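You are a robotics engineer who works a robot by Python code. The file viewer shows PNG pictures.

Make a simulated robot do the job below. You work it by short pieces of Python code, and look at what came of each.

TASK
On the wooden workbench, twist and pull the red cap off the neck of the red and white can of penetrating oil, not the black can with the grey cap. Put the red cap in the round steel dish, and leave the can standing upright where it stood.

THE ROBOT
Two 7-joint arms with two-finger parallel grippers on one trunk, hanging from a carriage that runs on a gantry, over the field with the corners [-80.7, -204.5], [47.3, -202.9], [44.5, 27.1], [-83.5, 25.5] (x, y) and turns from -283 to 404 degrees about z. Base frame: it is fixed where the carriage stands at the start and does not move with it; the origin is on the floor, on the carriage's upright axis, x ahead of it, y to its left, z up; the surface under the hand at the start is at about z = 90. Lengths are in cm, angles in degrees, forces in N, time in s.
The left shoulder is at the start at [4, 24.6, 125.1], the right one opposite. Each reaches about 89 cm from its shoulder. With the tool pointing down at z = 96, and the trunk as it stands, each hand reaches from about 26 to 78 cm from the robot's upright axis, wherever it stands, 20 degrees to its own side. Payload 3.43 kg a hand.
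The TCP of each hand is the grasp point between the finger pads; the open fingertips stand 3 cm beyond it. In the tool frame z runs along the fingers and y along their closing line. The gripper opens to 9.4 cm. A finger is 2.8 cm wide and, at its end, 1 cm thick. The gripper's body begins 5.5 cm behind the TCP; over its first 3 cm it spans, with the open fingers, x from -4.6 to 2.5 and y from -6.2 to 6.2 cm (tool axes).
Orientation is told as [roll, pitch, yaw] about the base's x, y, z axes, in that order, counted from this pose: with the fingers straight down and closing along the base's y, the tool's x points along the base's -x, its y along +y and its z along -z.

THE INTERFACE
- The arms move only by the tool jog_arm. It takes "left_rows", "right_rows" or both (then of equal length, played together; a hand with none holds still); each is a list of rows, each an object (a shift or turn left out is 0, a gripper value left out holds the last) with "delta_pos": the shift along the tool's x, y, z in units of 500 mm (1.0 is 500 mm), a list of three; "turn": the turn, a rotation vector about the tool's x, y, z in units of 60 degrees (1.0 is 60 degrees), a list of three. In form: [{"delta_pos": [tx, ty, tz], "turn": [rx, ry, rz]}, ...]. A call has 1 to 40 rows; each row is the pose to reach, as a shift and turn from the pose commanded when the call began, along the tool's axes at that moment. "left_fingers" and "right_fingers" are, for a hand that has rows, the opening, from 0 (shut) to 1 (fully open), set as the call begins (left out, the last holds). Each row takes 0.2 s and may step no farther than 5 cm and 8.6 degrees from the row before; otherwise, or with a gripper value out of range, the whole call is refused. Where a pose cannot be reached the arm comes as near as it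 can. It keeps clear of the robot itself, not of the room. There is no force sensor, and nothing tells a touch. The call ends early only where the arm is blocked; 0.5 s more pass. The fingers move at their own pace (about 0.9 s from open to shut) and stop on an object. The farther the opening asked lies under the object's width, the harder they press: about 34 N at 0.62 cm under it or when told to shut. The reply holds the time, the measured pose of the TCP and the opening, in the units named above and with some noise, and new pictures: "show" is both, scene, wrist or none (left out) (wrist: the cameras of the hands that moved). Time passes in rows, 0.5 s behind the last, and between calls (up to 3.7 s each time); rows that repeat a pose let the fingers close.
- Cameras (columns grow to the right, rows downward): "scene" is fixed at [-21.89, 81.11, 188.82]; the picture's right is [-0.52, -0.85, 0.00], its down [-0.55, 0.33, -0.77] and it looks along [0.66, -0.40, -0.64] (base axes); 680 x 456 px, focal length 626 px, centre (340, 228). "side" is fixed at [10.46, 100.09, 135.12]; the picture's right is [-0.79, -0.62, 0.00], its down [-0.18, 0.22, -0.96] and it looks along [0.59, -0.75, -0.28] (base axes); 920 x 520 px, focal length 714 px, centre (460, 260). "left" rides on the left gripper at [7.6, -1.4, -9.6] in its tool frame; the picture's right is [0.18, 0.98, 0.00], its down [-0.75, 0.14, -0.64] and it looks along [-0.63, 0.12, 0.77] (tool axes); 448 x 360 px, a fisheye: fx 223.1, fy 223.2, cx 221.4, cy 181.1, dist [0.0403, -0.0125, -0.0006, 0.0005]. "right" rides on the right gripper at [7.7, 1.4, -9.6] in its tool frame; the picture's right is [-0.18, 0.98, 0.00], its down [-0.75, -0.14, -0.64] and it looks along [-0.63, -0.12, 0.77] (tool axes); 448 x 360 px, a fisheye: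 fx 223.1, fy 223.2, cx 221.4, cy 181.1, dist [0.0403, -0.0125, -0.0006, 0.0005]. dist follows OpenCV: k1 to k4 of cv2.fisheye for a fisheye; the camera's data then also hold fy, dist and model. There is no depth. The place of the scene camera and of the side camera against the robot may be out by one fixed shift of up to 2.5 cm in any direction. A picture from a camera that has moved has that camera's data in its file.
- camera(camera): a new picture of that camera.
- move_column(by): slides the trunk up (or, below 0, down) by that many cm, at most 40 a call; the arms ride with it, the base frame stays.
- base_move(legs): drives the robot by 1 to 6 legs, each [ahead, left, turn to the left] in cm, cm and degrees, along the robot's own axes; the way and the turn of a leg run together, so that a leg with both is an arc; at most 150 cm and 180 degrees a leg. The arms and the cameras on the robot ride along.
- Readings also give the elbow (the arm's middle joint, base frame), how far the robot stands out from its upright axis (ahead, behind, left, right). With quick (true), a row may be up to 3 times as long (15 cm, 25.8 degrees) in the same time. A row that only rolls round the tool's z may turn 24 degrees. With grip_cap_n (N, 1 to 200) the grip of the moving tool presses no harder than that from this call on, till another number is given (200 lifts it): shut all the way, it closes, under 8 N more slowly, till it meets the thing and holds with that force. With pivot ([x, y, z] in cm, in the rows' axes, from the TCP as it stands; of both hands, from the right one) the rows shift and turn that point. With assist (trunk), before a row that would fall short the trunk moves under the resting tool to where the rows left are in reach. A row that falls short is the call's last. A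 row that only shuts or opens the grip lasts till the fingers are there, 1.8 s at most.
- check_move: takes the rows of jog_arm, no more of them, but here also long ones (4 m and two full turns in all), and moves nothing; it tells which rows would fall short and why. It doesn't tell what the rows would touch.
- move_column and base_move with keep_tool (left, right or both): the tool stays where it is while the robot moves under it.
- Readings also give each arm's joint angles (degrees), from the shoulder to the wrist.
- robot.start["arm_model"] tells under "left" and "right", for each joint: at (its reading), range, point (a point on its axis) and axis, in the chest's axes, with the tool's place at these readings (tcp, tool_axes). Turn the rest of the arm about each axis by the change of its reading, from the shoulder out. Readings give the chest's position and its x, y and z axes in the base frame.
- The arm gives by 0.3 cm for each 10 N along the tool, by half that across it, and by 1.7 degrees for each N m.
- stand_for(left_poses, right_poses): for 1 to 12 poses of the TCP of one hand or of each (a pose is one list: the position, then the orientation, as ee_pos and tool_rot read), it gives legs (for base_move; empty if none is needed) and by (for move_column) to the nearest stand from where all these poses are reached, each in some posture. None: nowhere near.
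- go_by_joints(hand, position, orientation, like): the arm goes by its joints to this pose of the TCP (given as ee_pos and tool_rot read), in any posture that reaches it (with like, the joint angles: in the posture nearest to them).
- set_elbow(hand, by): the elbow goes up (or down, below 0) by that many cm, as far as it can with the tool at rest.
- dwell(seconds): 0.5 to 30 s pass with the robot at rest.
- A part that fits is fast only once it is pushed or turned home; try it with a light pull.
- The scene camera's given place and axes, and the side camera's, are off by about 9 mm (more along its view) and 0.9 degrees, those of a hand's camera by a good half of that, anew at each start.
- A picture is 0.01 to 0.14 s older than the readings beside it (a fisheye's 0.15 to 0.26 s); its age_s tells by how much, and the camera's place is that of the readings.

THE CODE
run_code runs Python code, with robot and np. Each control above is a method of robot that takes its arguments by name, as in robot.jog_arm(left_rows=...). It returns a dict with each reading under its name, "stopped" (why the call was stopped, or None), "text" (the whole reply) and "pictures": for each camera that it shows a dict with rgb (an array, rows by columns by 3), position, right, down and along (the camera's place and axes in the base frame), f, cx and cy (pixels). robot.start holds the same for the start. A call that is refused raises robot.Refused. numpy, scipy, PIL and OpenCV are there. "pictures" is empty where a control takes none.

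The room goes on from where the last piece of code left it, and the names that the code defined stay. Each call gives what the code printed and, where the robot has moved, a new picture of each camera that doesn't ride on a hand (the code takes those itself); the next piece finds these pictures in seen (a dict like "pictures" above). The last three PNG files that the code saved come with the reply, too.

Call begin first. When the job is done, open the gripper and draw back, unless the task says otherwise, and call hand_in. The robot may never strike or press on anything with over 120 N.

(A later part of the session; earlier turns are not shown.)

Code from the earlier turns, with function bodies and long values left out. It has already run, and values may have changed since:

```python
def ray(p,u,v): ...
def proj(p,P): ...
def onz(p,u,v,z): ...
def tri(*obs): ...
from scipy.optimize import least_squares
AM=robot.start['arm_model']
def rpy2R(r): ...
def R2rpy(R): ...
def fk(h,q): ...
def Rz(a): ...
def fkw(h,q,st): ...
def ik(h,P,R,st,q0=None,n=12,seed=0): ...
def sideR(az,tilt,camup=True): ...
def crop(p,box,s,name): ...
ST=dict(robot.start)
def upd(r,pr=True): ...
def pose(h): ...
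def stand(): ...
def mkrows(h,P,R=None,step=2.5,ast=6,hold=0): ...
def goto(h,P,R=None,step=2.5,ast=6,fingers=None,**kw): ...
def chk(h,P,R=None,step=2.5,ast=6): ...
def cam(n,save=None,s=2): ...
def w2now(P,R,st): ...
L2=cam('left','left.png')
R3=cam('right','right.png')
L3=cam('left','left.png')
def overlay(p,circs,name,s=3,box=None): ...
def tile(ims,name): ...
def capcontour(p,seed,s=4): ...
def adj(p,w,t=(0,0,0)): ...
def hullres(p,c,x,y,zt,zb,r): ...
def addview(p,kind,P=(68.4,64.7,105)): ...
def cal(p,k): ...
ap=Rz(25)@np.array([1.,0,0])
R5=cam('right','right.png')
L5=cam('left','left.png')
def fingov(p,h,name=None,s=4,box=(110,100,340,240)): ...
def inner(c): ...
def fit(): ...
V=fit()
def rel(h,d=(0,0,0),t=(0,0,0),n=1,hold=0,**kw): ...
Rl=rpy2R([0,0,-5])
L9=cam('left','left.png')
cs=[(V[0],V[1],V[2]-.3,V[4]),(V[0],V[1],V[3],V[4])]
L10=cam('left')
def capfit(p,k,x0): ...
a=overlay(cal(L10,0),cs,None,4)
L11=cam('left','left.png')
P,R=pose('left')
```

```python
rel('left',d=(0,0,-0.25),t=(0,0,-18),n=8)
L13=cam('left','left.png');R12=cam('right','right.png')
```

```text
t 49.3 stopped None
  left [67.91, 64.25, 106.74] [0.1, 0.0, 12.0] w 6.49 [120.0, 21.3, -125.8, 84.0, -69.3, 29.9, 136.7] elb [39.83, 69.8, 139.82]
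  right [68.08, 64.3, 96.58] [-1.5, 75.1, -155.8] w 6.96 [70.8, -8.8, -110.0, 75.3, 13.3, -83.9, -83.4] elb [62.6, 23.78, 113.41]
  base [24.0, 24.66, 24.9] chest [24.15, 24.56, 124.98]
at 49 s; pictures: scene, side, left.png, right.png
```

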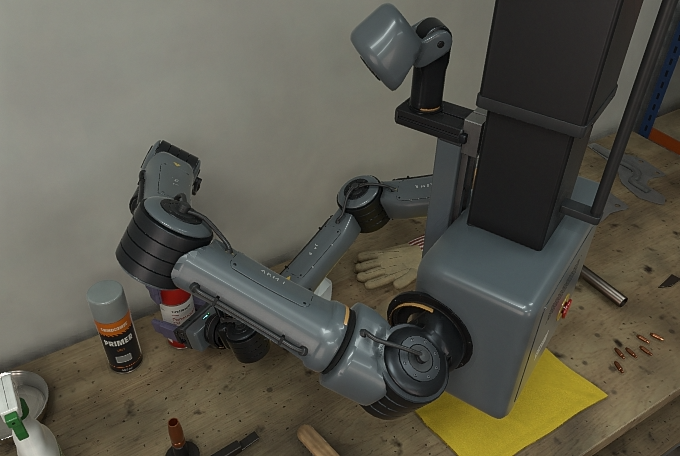

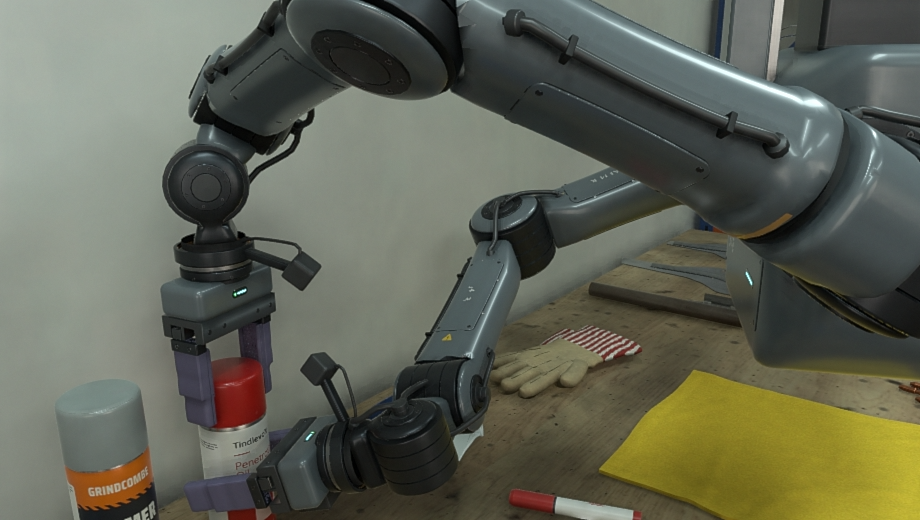

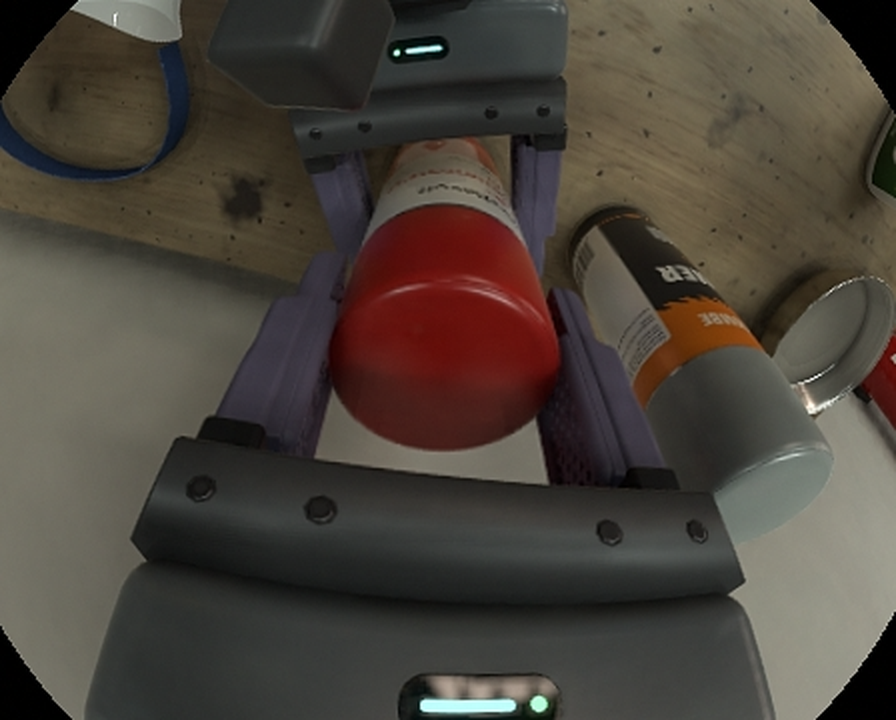

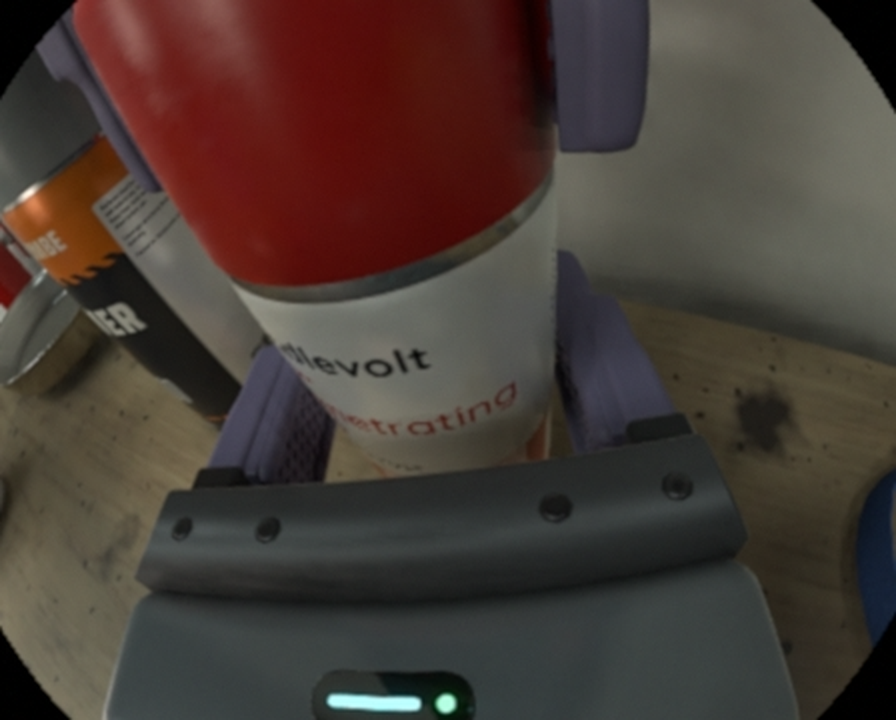

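```python
rel('left',d=(0,0,-1.2),t=(0,0,-20),n=10)
L14=cam('left','left.png');R13=cam('right','right.png')
```

```text
t 51.6 stopped None
  left [67.86, 64.4, 108.18] [0.0, -0.2, 32.7] w 6.49 [119.7, 22.0, -122.7, 83.0, -72.9, 29.5, 155.6] elb [39.01, 69.94, 139.74]
  right [68.09, 64.33, 96.53] [-0.8, 75.1, -155.9] w 6.97 [70.5, -9.3, -109.8, 74.6, 13.2, -84.5, -83.4] elb [62.46, 24.36, 112.74]
  base [24.0, 24.66, 24.9] chest [24.16, 24.58, 124.98]
at 52 s; pictures: scene, side, left.png, right.png
```

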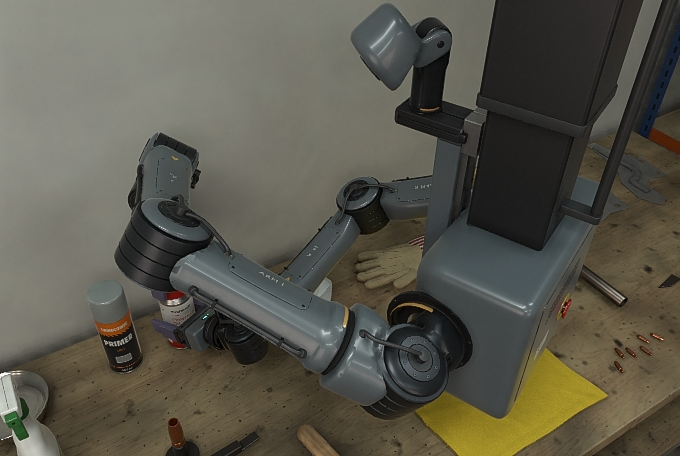

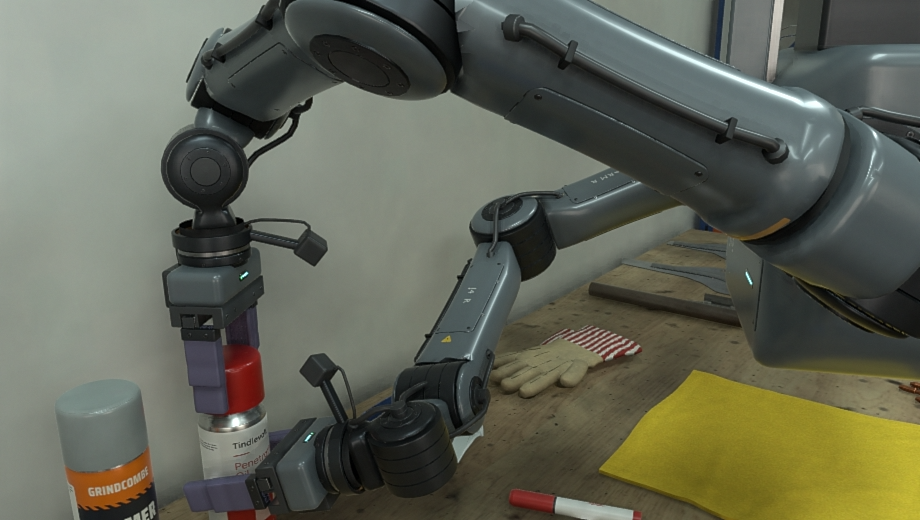

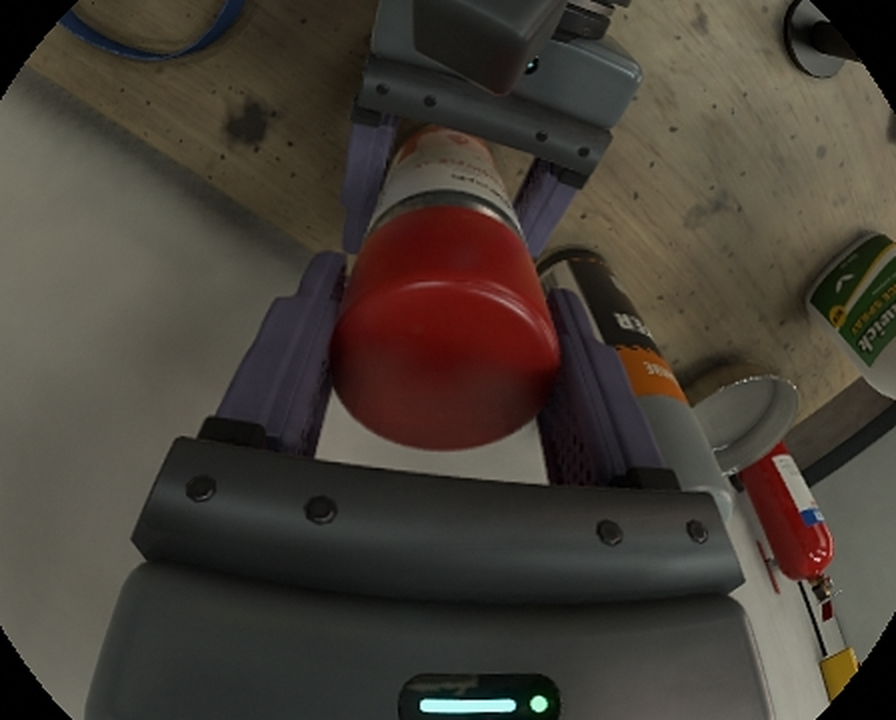

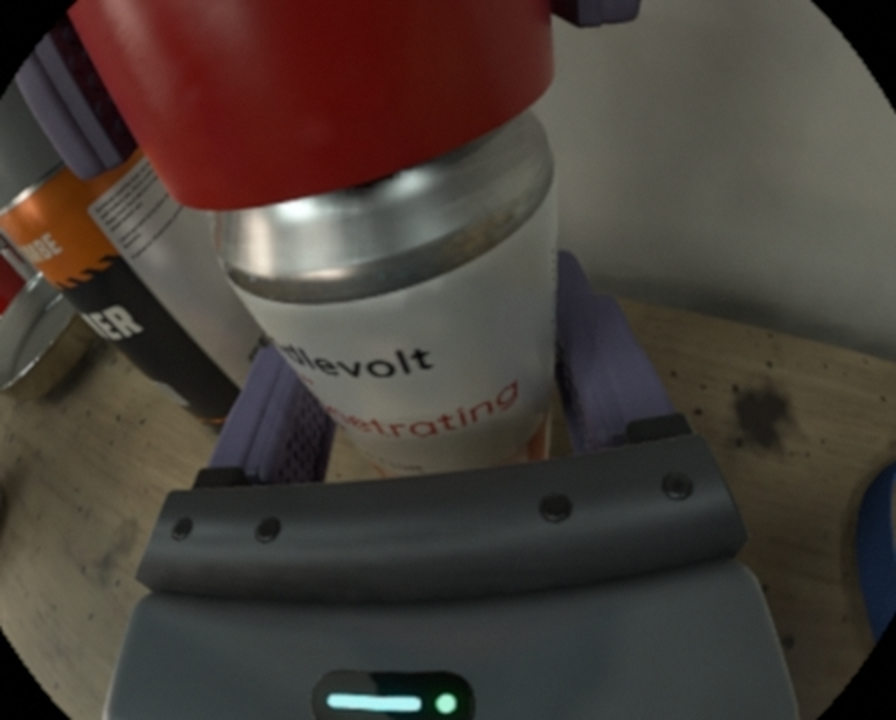

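```python
rel('left',d=(0,0,-5),n=8)
rel('left',d=(0,0,-7),t=(0,0,25),n=7)
L15=cam('left','left.png');R14=cam('right','right.png')
```

```text
t 53.5 stopped None
  left [67.97, 64.16, 113.06] [0.0, -0.2, 32.7] w 6.49 [124.6, 20.6, -123.0, 80.9, -76.3, 34.5, 153.0] elb [38.78, 68.98, 142.49]
  right [68.07, 64.34, 96.53] [-0.9, 75.1, -155.9] w 6.97 [70.5, -9.3, -109.9, 74.5, 13.2, -84.4, -83.4] elb [62.64, 24.26, 113.2]
  base [24.0, 24.66, 24.9] chest [23.98, 24.49, 125.01]
t 55.3 stopped None
  left [67.99, 64.27, 120.26] [0.1, 0.0, 8.0] w 6.49 [134.4, 14.9, -131.3, 76.3, -75.9, 47.4, 124.6] elb [37.66, 64.85, 147.06]
  right [68.07, 64.35, 96.53] [-0.9, 75.1, -155.9] w 6.97 [70.5, -9.3, -109.8, 74.6, 13.2, -84.5, -83.4] elb [62.53, 24.34, 112.95]
  base [24.0, 24.66, 24.9] chest [24.25, 24.51, 124.94]
at 55 s; pictures: scene, side, left.png, right.png
```

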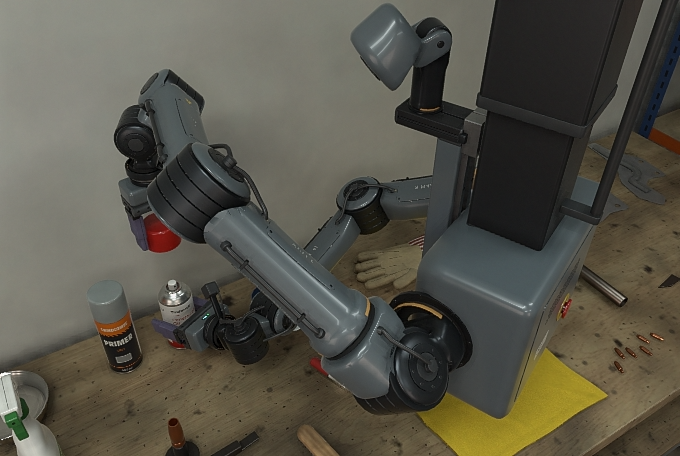

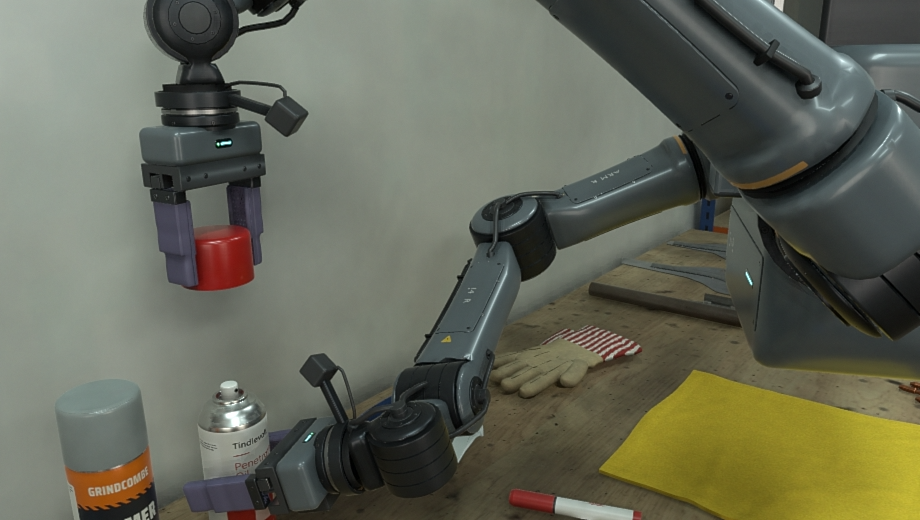

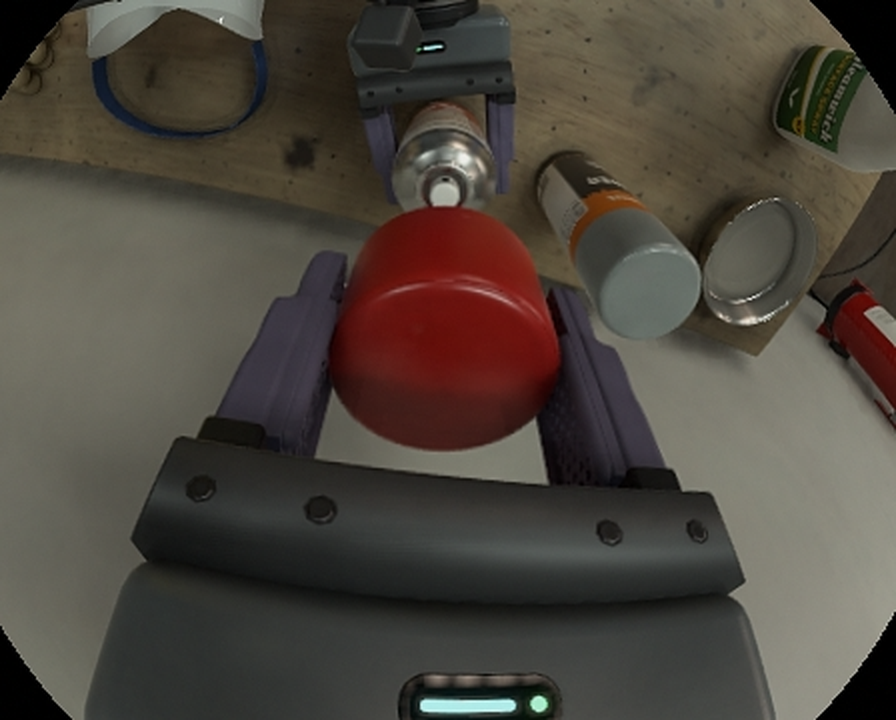

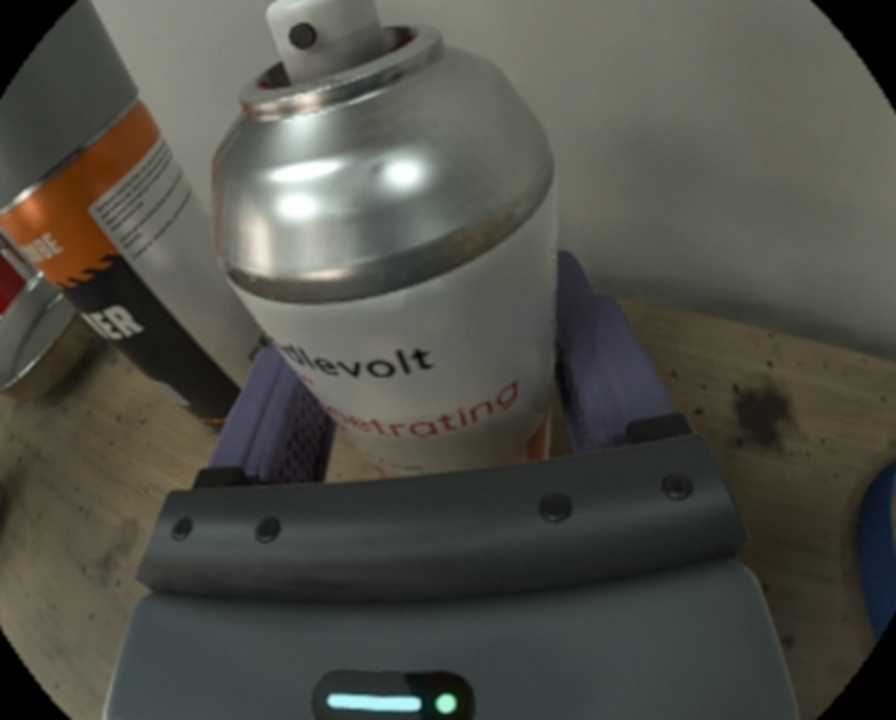

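```python
rel('right',hold=2,right_fingers=0.8)
rel('right',hold=2,right_fingers=1.0)
P,R=pose('right')
goto('right',P-8*ap+[0,0,2.2],R,step=1.0)
R15=cam('right','right.png')
```

```text
t 56.7 stopped None
  left [67.99, 64.27, 120.22] [0.2, 0.1, 8.0] w 6.49 [134.4, 14.9, -131.3, 76.3, -75.9, 47.3, 124.7] elb [37.66, 64.85, 147.06]
  right [68.07, 64.34, 96.53] [-0.9, 75.1, -155.9] w 7.56 [70.5, -9.3, -109.8, 74.6, 13.2, -84.5, -83.4] elb [62.53, 24.34, 112.95]
  base [24.0, 24.66, 24.9] chest [24.24, 24.51, 124.94]
t 57.9 stopped None
  left [67.99, 64.27, 120.22] [0.2, 0.0, 8.0] w 6.49 [134.4, 14.9, -131.3, 76.3, -75.9, 47.3, 124.7] elb [37.66, 64.85, 147.06]
  right [68.07, 64.35, 96.53] [-0.9, 75.1, -155.9] w 9.35 [70.5, -9.3, -109.8, 74.6, 13.2, -84.5, -83.4] elb [62.53, 24.34, 112.95]
  base [24.0, 24.66, 24.9] chest [24.24, 24.51, 124.94]
t 60.1 stopped None
  left [67.99, 64.27, 120.22] [0.2, 0.1, 8.0] w 6.49 [134.4, 14.9, -131.3, 76.3, -75.9, 47.3, 124.7] elb [37.66, 64.85, 147.06]
  right [60.65, 60.98, 98.75] [-0.9, 75.1, -155.9] w 9.35 [73.4, -9.3, -112.2, 88.9, 13.3, -98.1, -81.1] elb [63.05, 24.63, 114.37]
  base [24.0, 24.66, 24.9] chest [24.24, 24.51, 124.94]
at 60 s; pictures: scene, side, right.png
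```

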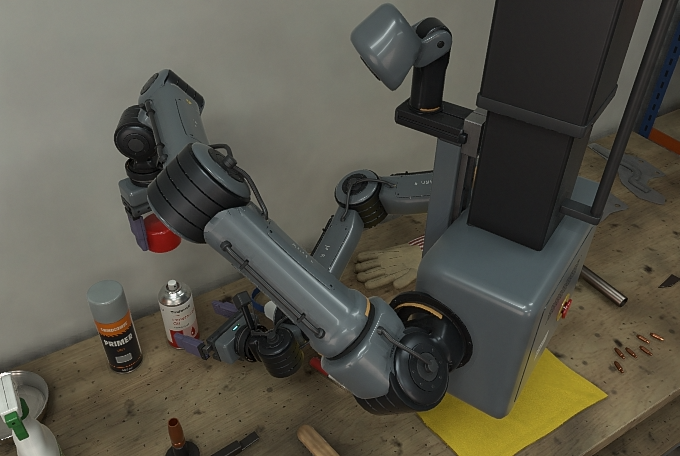

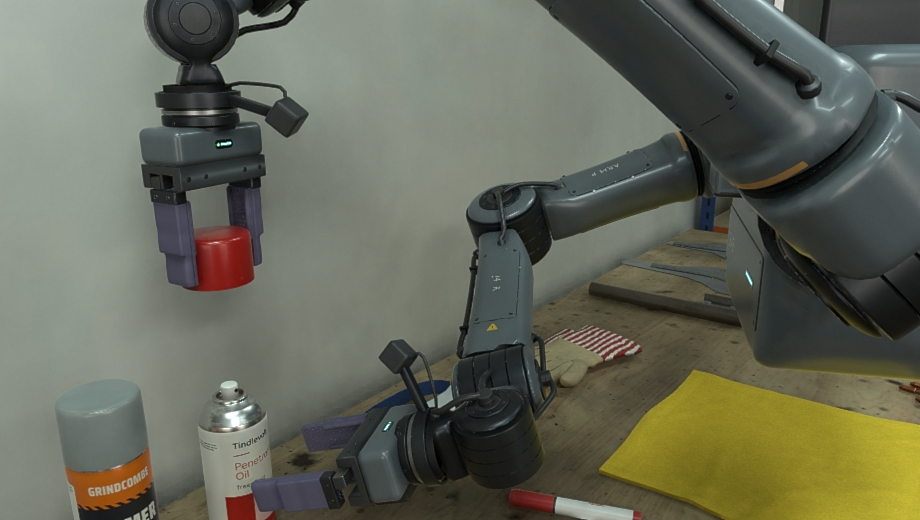

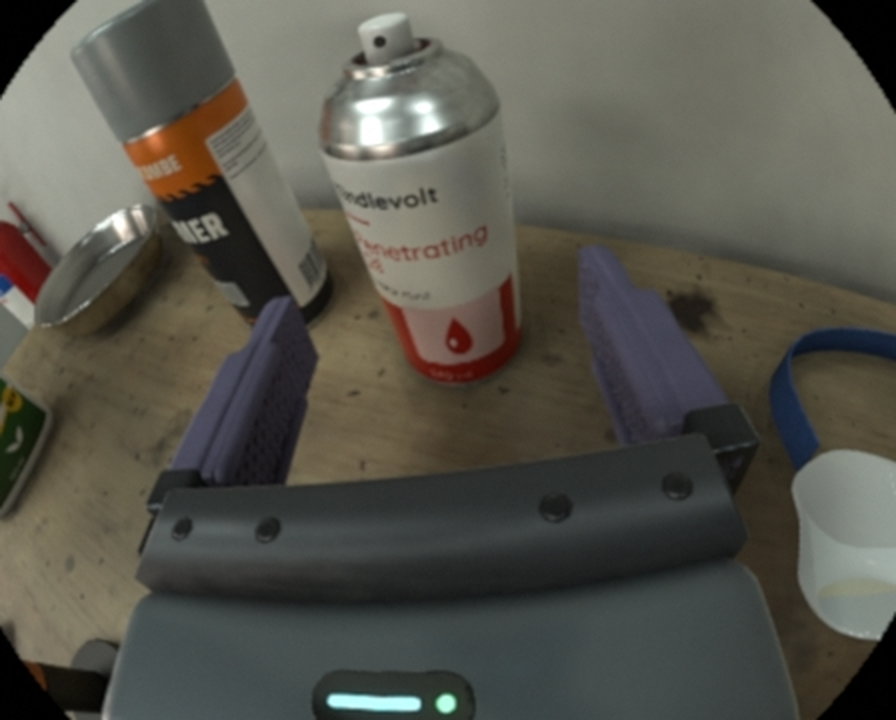

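```python
goto('right',[56,56,110],sideR(33,22),step=1.5,ast=3)
def rimfit(obs,x0):
    def f(v):
        o=[]
        for p,pts in obs:
            for u,w in pts:
                q=onz(p,u,w,v[2]);o.append(np.hypot(q[0]-v[0],q[1]-v[1])-v[3])
        return np.array(o)
    r=least_squares(f,x0);return r.x,np.abs(r.fun).max()
h=lambda a:(np.array(a,float)+.5)/2-.5
obs=[(cal(L3,0),h([(560,272),(585,225),(635,206),(675,228),(686,258),(668,302),(630,324)])),
     (cal(L5,0),h([(662,245),(685,193),(735,172),(768,192),(776,225),(755,275),(710,299),(672,280)])),
     (cal(L9,0),h([(760,225),(780,165),(830,134),(866,155),(876,192),(855,250),(808,284),(770,265)])),
     (cal(R5,1),h([(86,335),(110,285),(175,233),(200,255),(175,305),(120,347)]))]
dish,e=rimfit(obs,[65.6,98.4,93.2,6.3]);print(dish,e)
tile([overlay(p,[(dish[0],dish[1],dish[2],dish[3]),(dish[0],dish[1],90.3,dish[3]-1)],None,5) for p,_ in obs],'a.png')
print('bottle nozzle',tri((cal(L2,0),366.5,155),(cal(L3,0),417,46),(cal(R3,1),7,87)))
print('bottle head rear',tri((cal(L2,0),341,200),(cal(L3,0),390,112),(cal(R3,1),44,51)))
print('bottle collar',tri((cal(L2,0),333,166),(cal(L3,0),374,75),(cal(R3,1),42,80)))
```

```text
t 62.3 stopped None
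  left [67.99, 64.27, 120.22] [0.2, 0.0, 8.0] w 6.49 [134.3, 14.9, -131.2, 76.4, -75.8, 47.2, 124.8] elb [37.41, 64.94, 146.82]
  right [56.11, 56.0, 109.88] [0.6, 67.9, -146.6] w 9.35 [73.0, -0.2, -95.7, 113.5, 16.1, -106.4, -102.4] elb [65.85, 20.21, 114.93]
  base [24.0, 24.66, 24.9] chest [23.93, 24.47, 125.03]
[65.8  98.75 93.26  7.57] 1.274169546743921
bottle nozzle (array([ 43.  ,  94.55, 115.36]), [0.05, 0.21, 0.24])
bottle head rear (array([ 51.57,  95.74, 114.39]), [0.25, 0.41, 0.6])
bottle collar (array([ 48.06,  93.84, 111.19]), [0.17, 0.14, 0.13])
at 62 s; pictures: scene, side
```

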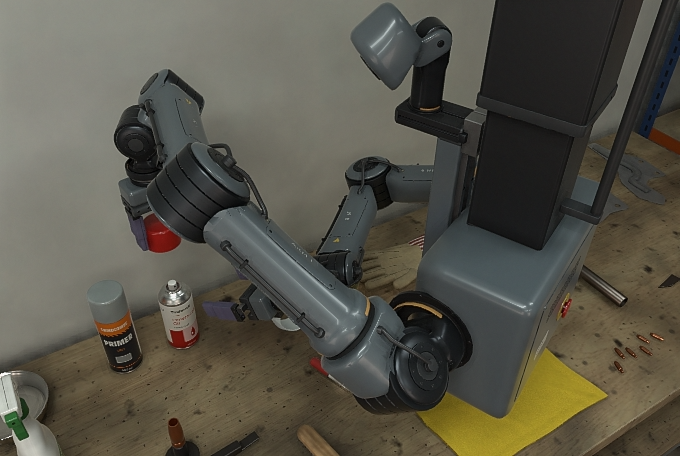

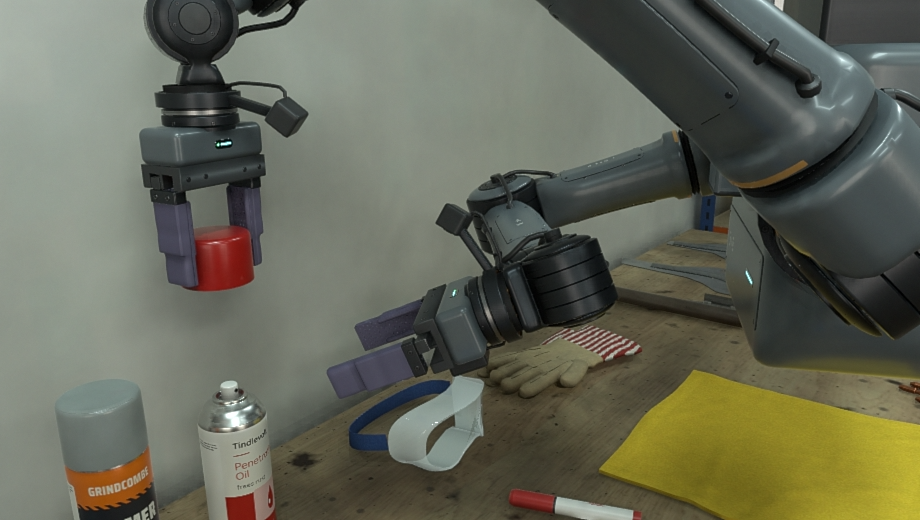

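View /workdir/runs/start0/a.png

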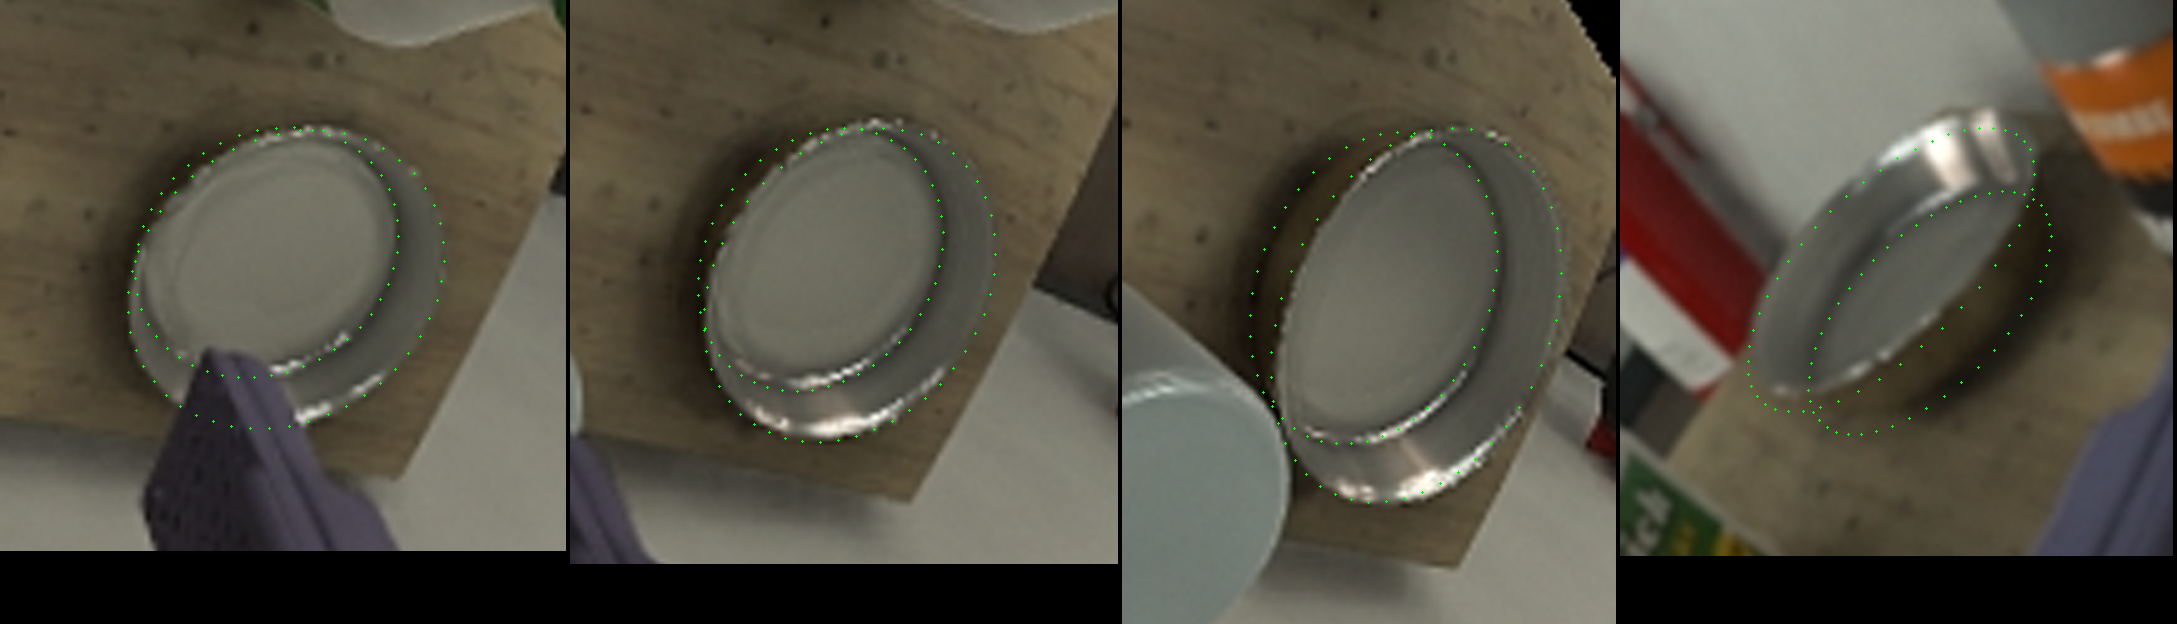

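```python
for st2 in([26,26.3,125,0],[26,26.3,121,0],[24,26.3,125,-8]):
  print(st2)
  for z in(122,105,94.2):
    for q in ik('left',np.array([65.8,98.7,z]),rpy2R([0,0,45]),st2,q0=ST['left_joint angles'],n=1): print(z,q.round(0),fkw('left',q,st2)[2][3:6].round(1).tolist())
  print('R',fkw('right',ST['right_joint angles'],st2)[0],fkw('right',ST['right_joint angles'],st2)[2][3], 'L',fkw('left',ST['left_joint angles'],st2)[0])
```

```text
[26, 26.3, 125, 0]
94.2 [  99.   73. -115.   50.  -79.   13.  113.] [[42.4, 82.6, 125.6], [66.5, 97.1, 120.8], [65.8, 98.7, 113.2]]
R [ 68.36  41.44 109.85] [ 62.3   4.9 114.8] L [ 82.53  44.03 120.05]
[26, 26.3, 121, 0]
94.2 [ 109.   73. -122.   51.  -83.   13.  112.] [[42.1, 82.6, 123.5], [66.5, 97.1, 120.8], [65.8, 98.7, 113.2]]
R [ 68.36  41.44 105.85] [ 62.3   4.9 110.8] L [ 82.53  44.03 116.05]
[24, 26.3, 125, -8]
94.2 [  92.   84. -102.   49.  -82.    7.  109.] [[42.7, 82.2, 124.5], [66.2, 97.8, 121.0], [65.8, 98.7, 113.2]]
R [ 68.05  35.4  109.85] [ 56.97   0.06 114.8 ] L [ 82.45  35.99 120.05]
at 62 s; pictures: none, as the robot has not moved
```

```python
def margin(hn,q):
    rg=np.array(AM[hn]['range']);return np.minimum(q-rg[:,0],rg[:,1]-q).min()
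for st2 in([28,26.3,125,0],[28,26.3,130,0],[32,26.3,128,0],[35,26.3,128,0],[30,26.3,128,-10],[36,26.3,128,10]):
  print(st2)
  for P in([65.8,88,117],[65.8,98.7,106],[65.8,98.7,94.2]):
    for q in ik('left',np.array(P),rpy2R([0,0,45]),st2,q0=[115,40,-130,55,-65,30,120],n=2): print('  ',P,q.round(0),round(margin('left',q)),fkw('left',q,st2)[2][3:5].round(1).tolist())
```

```text
[28, 26.3, 125, 0]
   [65.8, 98.7, 94.2] [  98.   78. -111.   55.  -80.    9.  113.] 4 [[41.9, 83.5, 125.3], [66.3, 97.6, 120.9]]
   [65.8, 98.7, 94.2] [ -57.  140.  -44.   72.   27.   41. -171.] 1 [[53.9, 74.4, 136.3], [61.7, 95.7, 119.1]]
[28, 26.3, 130, 0]
   [65.8, 98.7, 106] [ 129.   76. -141.   58.  -84.   14.  114.] 0 [[41.6, 83.2, 134.6], [66.5, 96.9, 132.6]]
   [65.8, 98.7, 106] [ -51.  145.  -52.   74.   33.   45. -167.] 2 [[53.5, 72.5, 145.1], [61.1, 95.7, 130.5]]
   [65.8, 98.7, 94.2] [  85.   76. -104.   53.  -74.   10.  113.] 10 [[42.8, 83.1, 128.2], [66.3, 97.4, 120.9]]
   [65.8, 98.7, 94.2] [ -65.  137.  -38.   69.   24.   38. -172.] 0 [[54.2, 75.5, 137.8], [61.9, 95.8, 119.4]]
[32, 26.3, 128, 0]
   [65.8, 98.7, 106] [ -46.  147.  -59.   81.   36.   43. -171.] 0 [[56.5, 71.7, 145.4], [61.5, 95.6, 130.7]]
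   [65.8, 98.7, 94.2] [ 79.  85. -92.  63. -78.   5. 113.] 6 [[41.7, 84.4, 126.7], [66.1, 98.0, 121.0]]
   [65.8, 98.7, 94.2] [ -61.  139.  -47.   76.   31.   34. -172.] 0 [[58.1, 74.7, 138.1], [62.3, 96.1, 119.7]]
[35, 26.3, 128, 0]
   [65.8, 98.7, 94.2] [-18. 104. -19.  76. -57.  21. 127.] 27 [[43.9, 84.1, 133.7], [66.2, 95.9, 120.5]]
   [65.8, 98.7, 94.2] [ -61.  140.  -53.   80.   36.   30. -172.] 0 [[61.4, 74.5, 138.2], [62.7, 96.3, 120.0]]
[30, 26.3, 128, -10]
   [65.8, 98.7, 94.2] [ 10. 104. -52.  72. -53.  25. 128.] 31 [[44.9, 82.6, 134.2], [66.2, 95.4, 120.3]]
[36, 26.3, 128, 10]
   [65.8, 98.7, 106] [ 132.   72. -142.   68.  -84.   16.  117.] 0 [[41.0, 84.2, 134.5], [66.5, 96.7, 132.5]]
   [65.8, 98.7, 94.2] [  93.   75. -109.   64.  -75.    8.  115.] 9 [[41.7, 84.7, 127.6], [66.2, 97.7, 120.9]]
at 62 s; pictures: none, as the robot has not moved
```

```python
goto('left',[62,72,121],rpy2R([0,0,15]),step=1.5,ast=3)
upd(robot.move_column(by=15,keep_tool='left'))
s=stand();C=Rz(s[3])
Pt=C@np.array([37,15,-14.])+s[:3];Rt=sideR(s[3]+38,22)
for q in ik('right',Pt,Rt,s,q0=ST['right_joint angles'],n=1): print(Pt,q.round(0),fkw('right',q,s)[2][3],fk('right',q)[2][3:6])
chk('right',Pt,Rt)
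```

```text
t 64.0 stopped None
  left [61.96, 72.17, 120.9] [0.0, -0.3, 14.5] w 6.49 [139.4, 26.9, -135.3, 83.2, -78.4, 44.2, 123.2] elb [31.77, 70.14, 147.47]
  right [55.93, 55.97, 109.97] [0.6, 68.0, -146.6] w 9.35 [73.1, -0.3, -95.6, 113.5, 16.1, -106.5, -102.4] elb [65.82, 20.31, 114.89]
  base [24.0, 24.66, 24.9] chest [24.13, 24.51, 125.09]
t 66.8 stopped None
  left [62.0, 72.1, 120.82] [0.0, -0.2, 14.4] w 6.49 [126.2, 32.4, -135.4, 92.5, -64.6, 28.7, 134.3] elb [33.77, 74.04, 155.84]
  right [56.12, 56.15, 124.88] [0.6, 68.0, -146.6] w 9.35 [73.5, -0.4, -96.2, 113.4, 17.3, -106.5, -103.0] elb [65.7, 20.29, 129.99]
  base [24.01, 24.66, 24.9] chest [24.04, 24.41, 140.02]
[ 51.38  53.5  126.02] [ 50.   9. -69. 129. -37. -83. -92.] [ 63.23  12.75 119.1 ] [[ 30.73 -26.97 -20.92]
 [ 27.1   -2.56  -6.71]
 [ 23.12   4.16  -6.89]]
every row is in reach
at 67 s; pictures: scene, side
```

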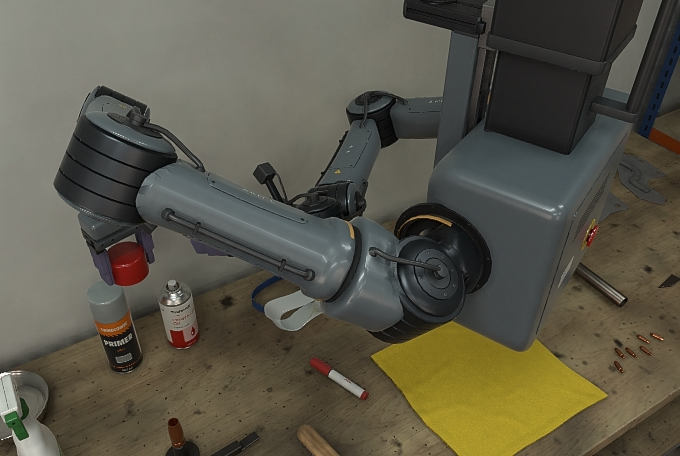

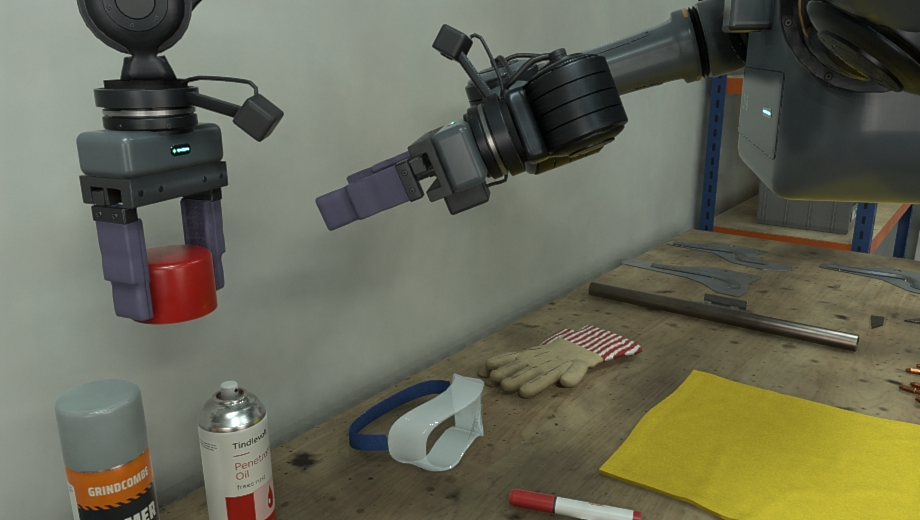

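```python
upd(robot.base_move(legs=[[0,0,-24.9]],keep_tool='left'))
s=stand();C=Rz(s[3])
Pt=C@np.array([37,14,-14.])+s[:3];Rt=sideR(s[3]+38,22)
goto('right',Pt,Rt,step=1.5,ast=4)
print(ST['stands out'])
```

```text
t 70.2 stopped None
  left [62.0, 72.08, 120.84] [-0.2, 0.2, 14.6] w 6.49 [144.8, 64.2, -147.0, 109.4, -78.3, 18.1, 135.4] elb [34.62, 80.17, 152.26]
  right [64.78, 43.54, 125.06] [0.7, 68.0, -166.2] w 9.35 [73.5, -0.4, -96.2, 113.4, 17.3, -106.5, -102.9] elb [62.27, 6.96, 130.25]
  base [24.11, 24.49, 5.3] chest [24.03, 24.41, 140.07]
t 72.2 stopped None
  left [62.03, 72.06, 120.85] [-0.2, 0.2, 14.6] w 6.48 [144.8, 64.2, -146.9, 109.4, -78.2, 18.2, 135.4] elb [34.62, 80.17, 152.26]
  right [59.71, 41.69, 125.92] [-0.3, 68.0, -137.1] w 9.35 [54.1, 14.2, -82.8, 131.8, 11.9, -81.8, -127.7] elb [58.13, -2.44, 120.47]
  base [24.11, 24.49, 5.3] chest [24.07, 24.51, 140.05]
[47.6, 9.4, 62.6, 37.2]
at 72 s; pictures: scene, side
```

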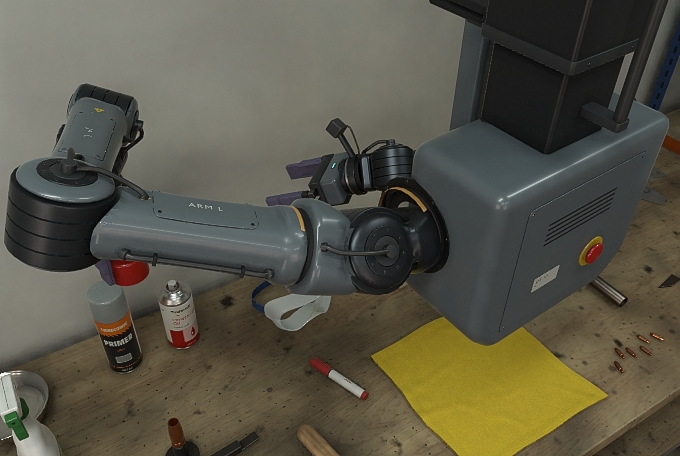

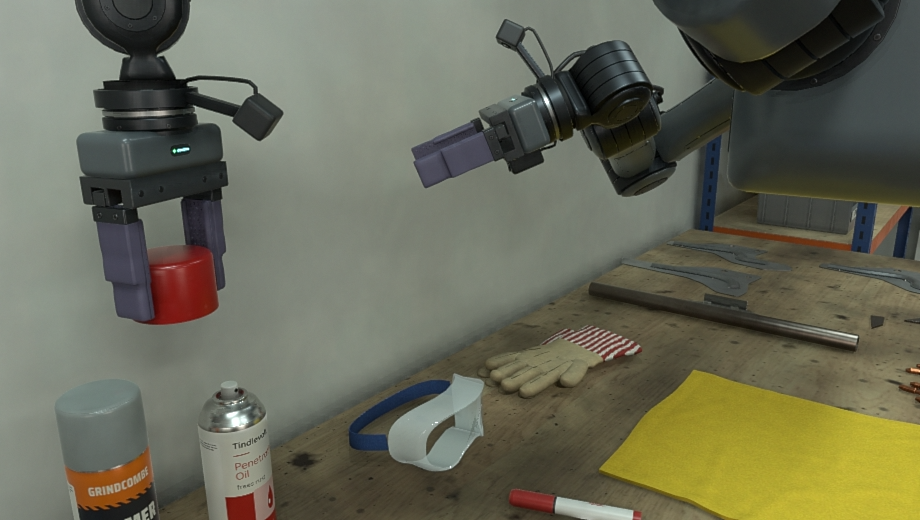

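```python
r=upd(robot.move_column(by=12,keep_tool='left'))
chk('left',[58.5,79,121],rpy2R([0,0,30]))
goto('left',[58.5,79,121],rpy2R([0,0,30]),step=1.5,ast=3)
hd=ST['robot x, y, heading'][2]
d=Rz(-hd)@np.array([6.5,1.6,0])
r=upd(robot.base_move(legs=[[d[0],d[1],0]]));print(r['text'][:200])
chk('left',[65.8,98.7,117],rpy2R([0,0,45]))
L16=cam('left','left.png')
```

```text
t 74.6 stopped None
  left [61.99, 72.07, 120.77] [-0.2, 0.2, 14.6] w 6.49 [126.6, 65.0, -146.7, 107.4, -64.2, 7.6, 136.2] elb [37.55, 80.39, 159.2]
  right [59.65, 41.63, 137.92] [-0.4, 68.0, -137.2] w 9.35 [54.2, 14.2, -82.8, 131.9, 11.2, -82.0, -126.9] elb [57.66, -2.39, 132.67]
  base [24.11, 24.49, 5.3] chest [24.14, 24.47, 152.02]
every row is in reach
t 76.2 stopped None
  left [58.63, 78.95, 121.07] [0.2, 0.0, 29.9] w 6.49 [119.8, 79.6, -132.0, 102.4, -76.6, 2.3, 135.9] elb [31.17, 82.77, 154.31]
  right [59.65, 41.62, 137.95] [-0.4, 68.0, -137.2] w 9.35 [54.6, 14.2, -83.6, 131.8, 13.6, -82.0, -128.5] elb [58.41, -2.02, 132.88]
  base [24.11, 24.49, 5.3] chest [24.15, 24.46, 152.05]
t 77.5 stopped None
  left [64.98, 80.55, 121.11] [0.2, 0.0, 29.9] w 6.49 [119.8, 79.7, -132.0, 102.4, -76.7, 2.2, 135.8] elb [37.5, 84.15, 154.54]
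  right [66.03, 43.08, 138.09] [-0.4, 68.0, -137.2] w 9.35 [54.6, 14.2, -83.6, 131.9, 13.6, -82.0, -128.5] elb [64.63, -0.88, 132.84]
  base [30.62, 26.28, 5.2] chest [30.61, 26.17, 152.07]
t: 77.5
left_ee_pos: [64.98, 80.55, 121.11]
left_tool_rot: [0.2, 0.0, 29.9]
left_width: 6.49
left_joint angles: [119.8, 79.7, -132.0, 102.4, -76.7, 2.2, 135.8]
left_elbow: [37.5, 84.15, 154.54]
right_
every row is in reach
at 78 s; pictures: scene, side, left.png
```

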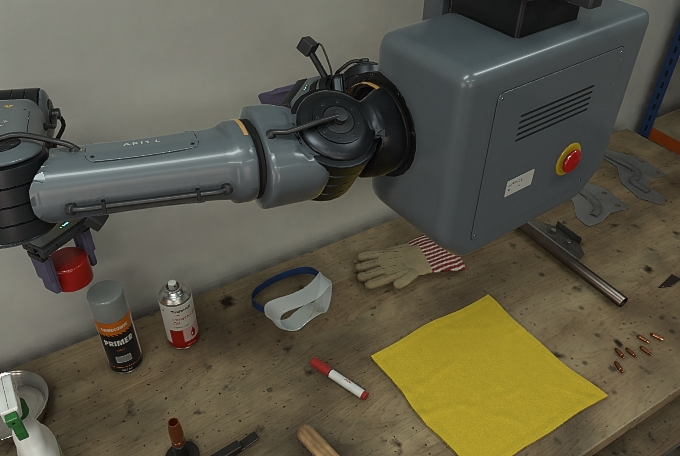

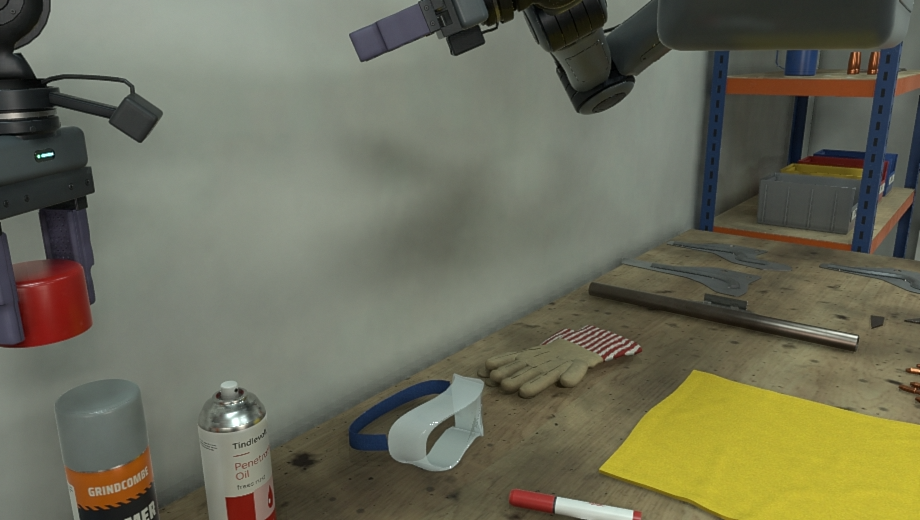

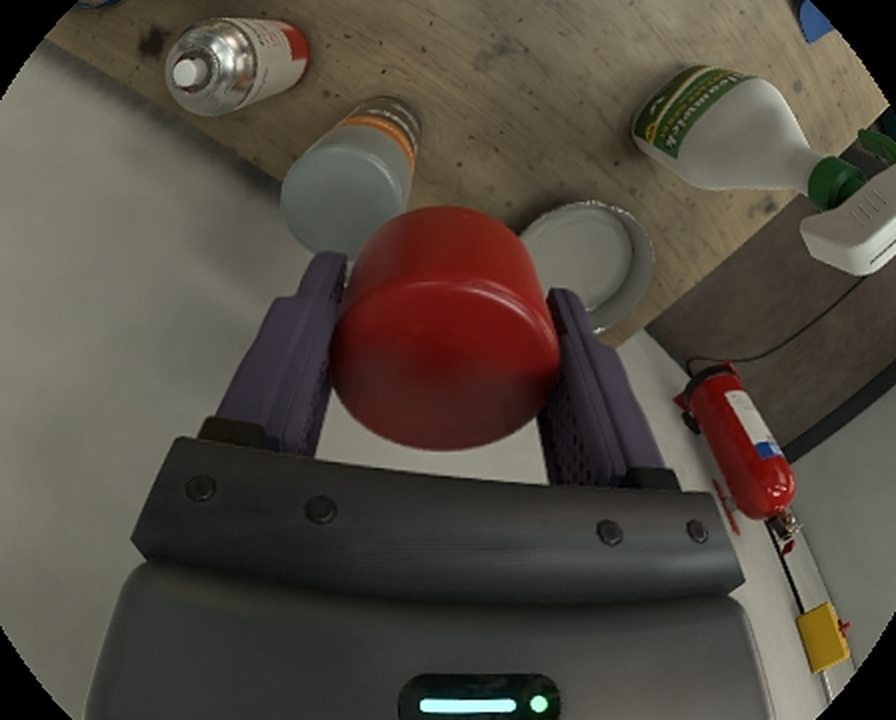

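```python
goto('left',[65.8,98.7,117],rpy2R([0,0,45]),step=1.5,ast=3)
upd(robot.dwell(seconds=0.5),False)
L17=cam('left','left.png')
tile([overlay(cal(p,0),[(dish[0],dish[1],dish[2],dish[3]),(dish[0],dish[1],90.3,dish[3]-1)],None,5) for p in (L16,L17)],'dish.png')
```

```text
t 80.6 stopped None
  left [65.88, 98.64, 116.93] [0.0, 0.1, 45.0] w 6.49 [99.7, 71.2, -125.9, 57.6, -68.6, 16.7, 118.2] elb [43.13, 83.22, 152.32]
  right [66.16, 43.24, 137.98] [-0.4, 68.0, -137.2] w 9.35 [54.7, 14.1, -83.9, 131.8, 14.6, -82.0, -129.3] elb [64.63, -0.88, 132.84]
  base [30.65, 26.29, 5.2] chest [30.65, 26.18, 152.05]
at 81 s; pictures: scene, side, left.png, dish.png
```

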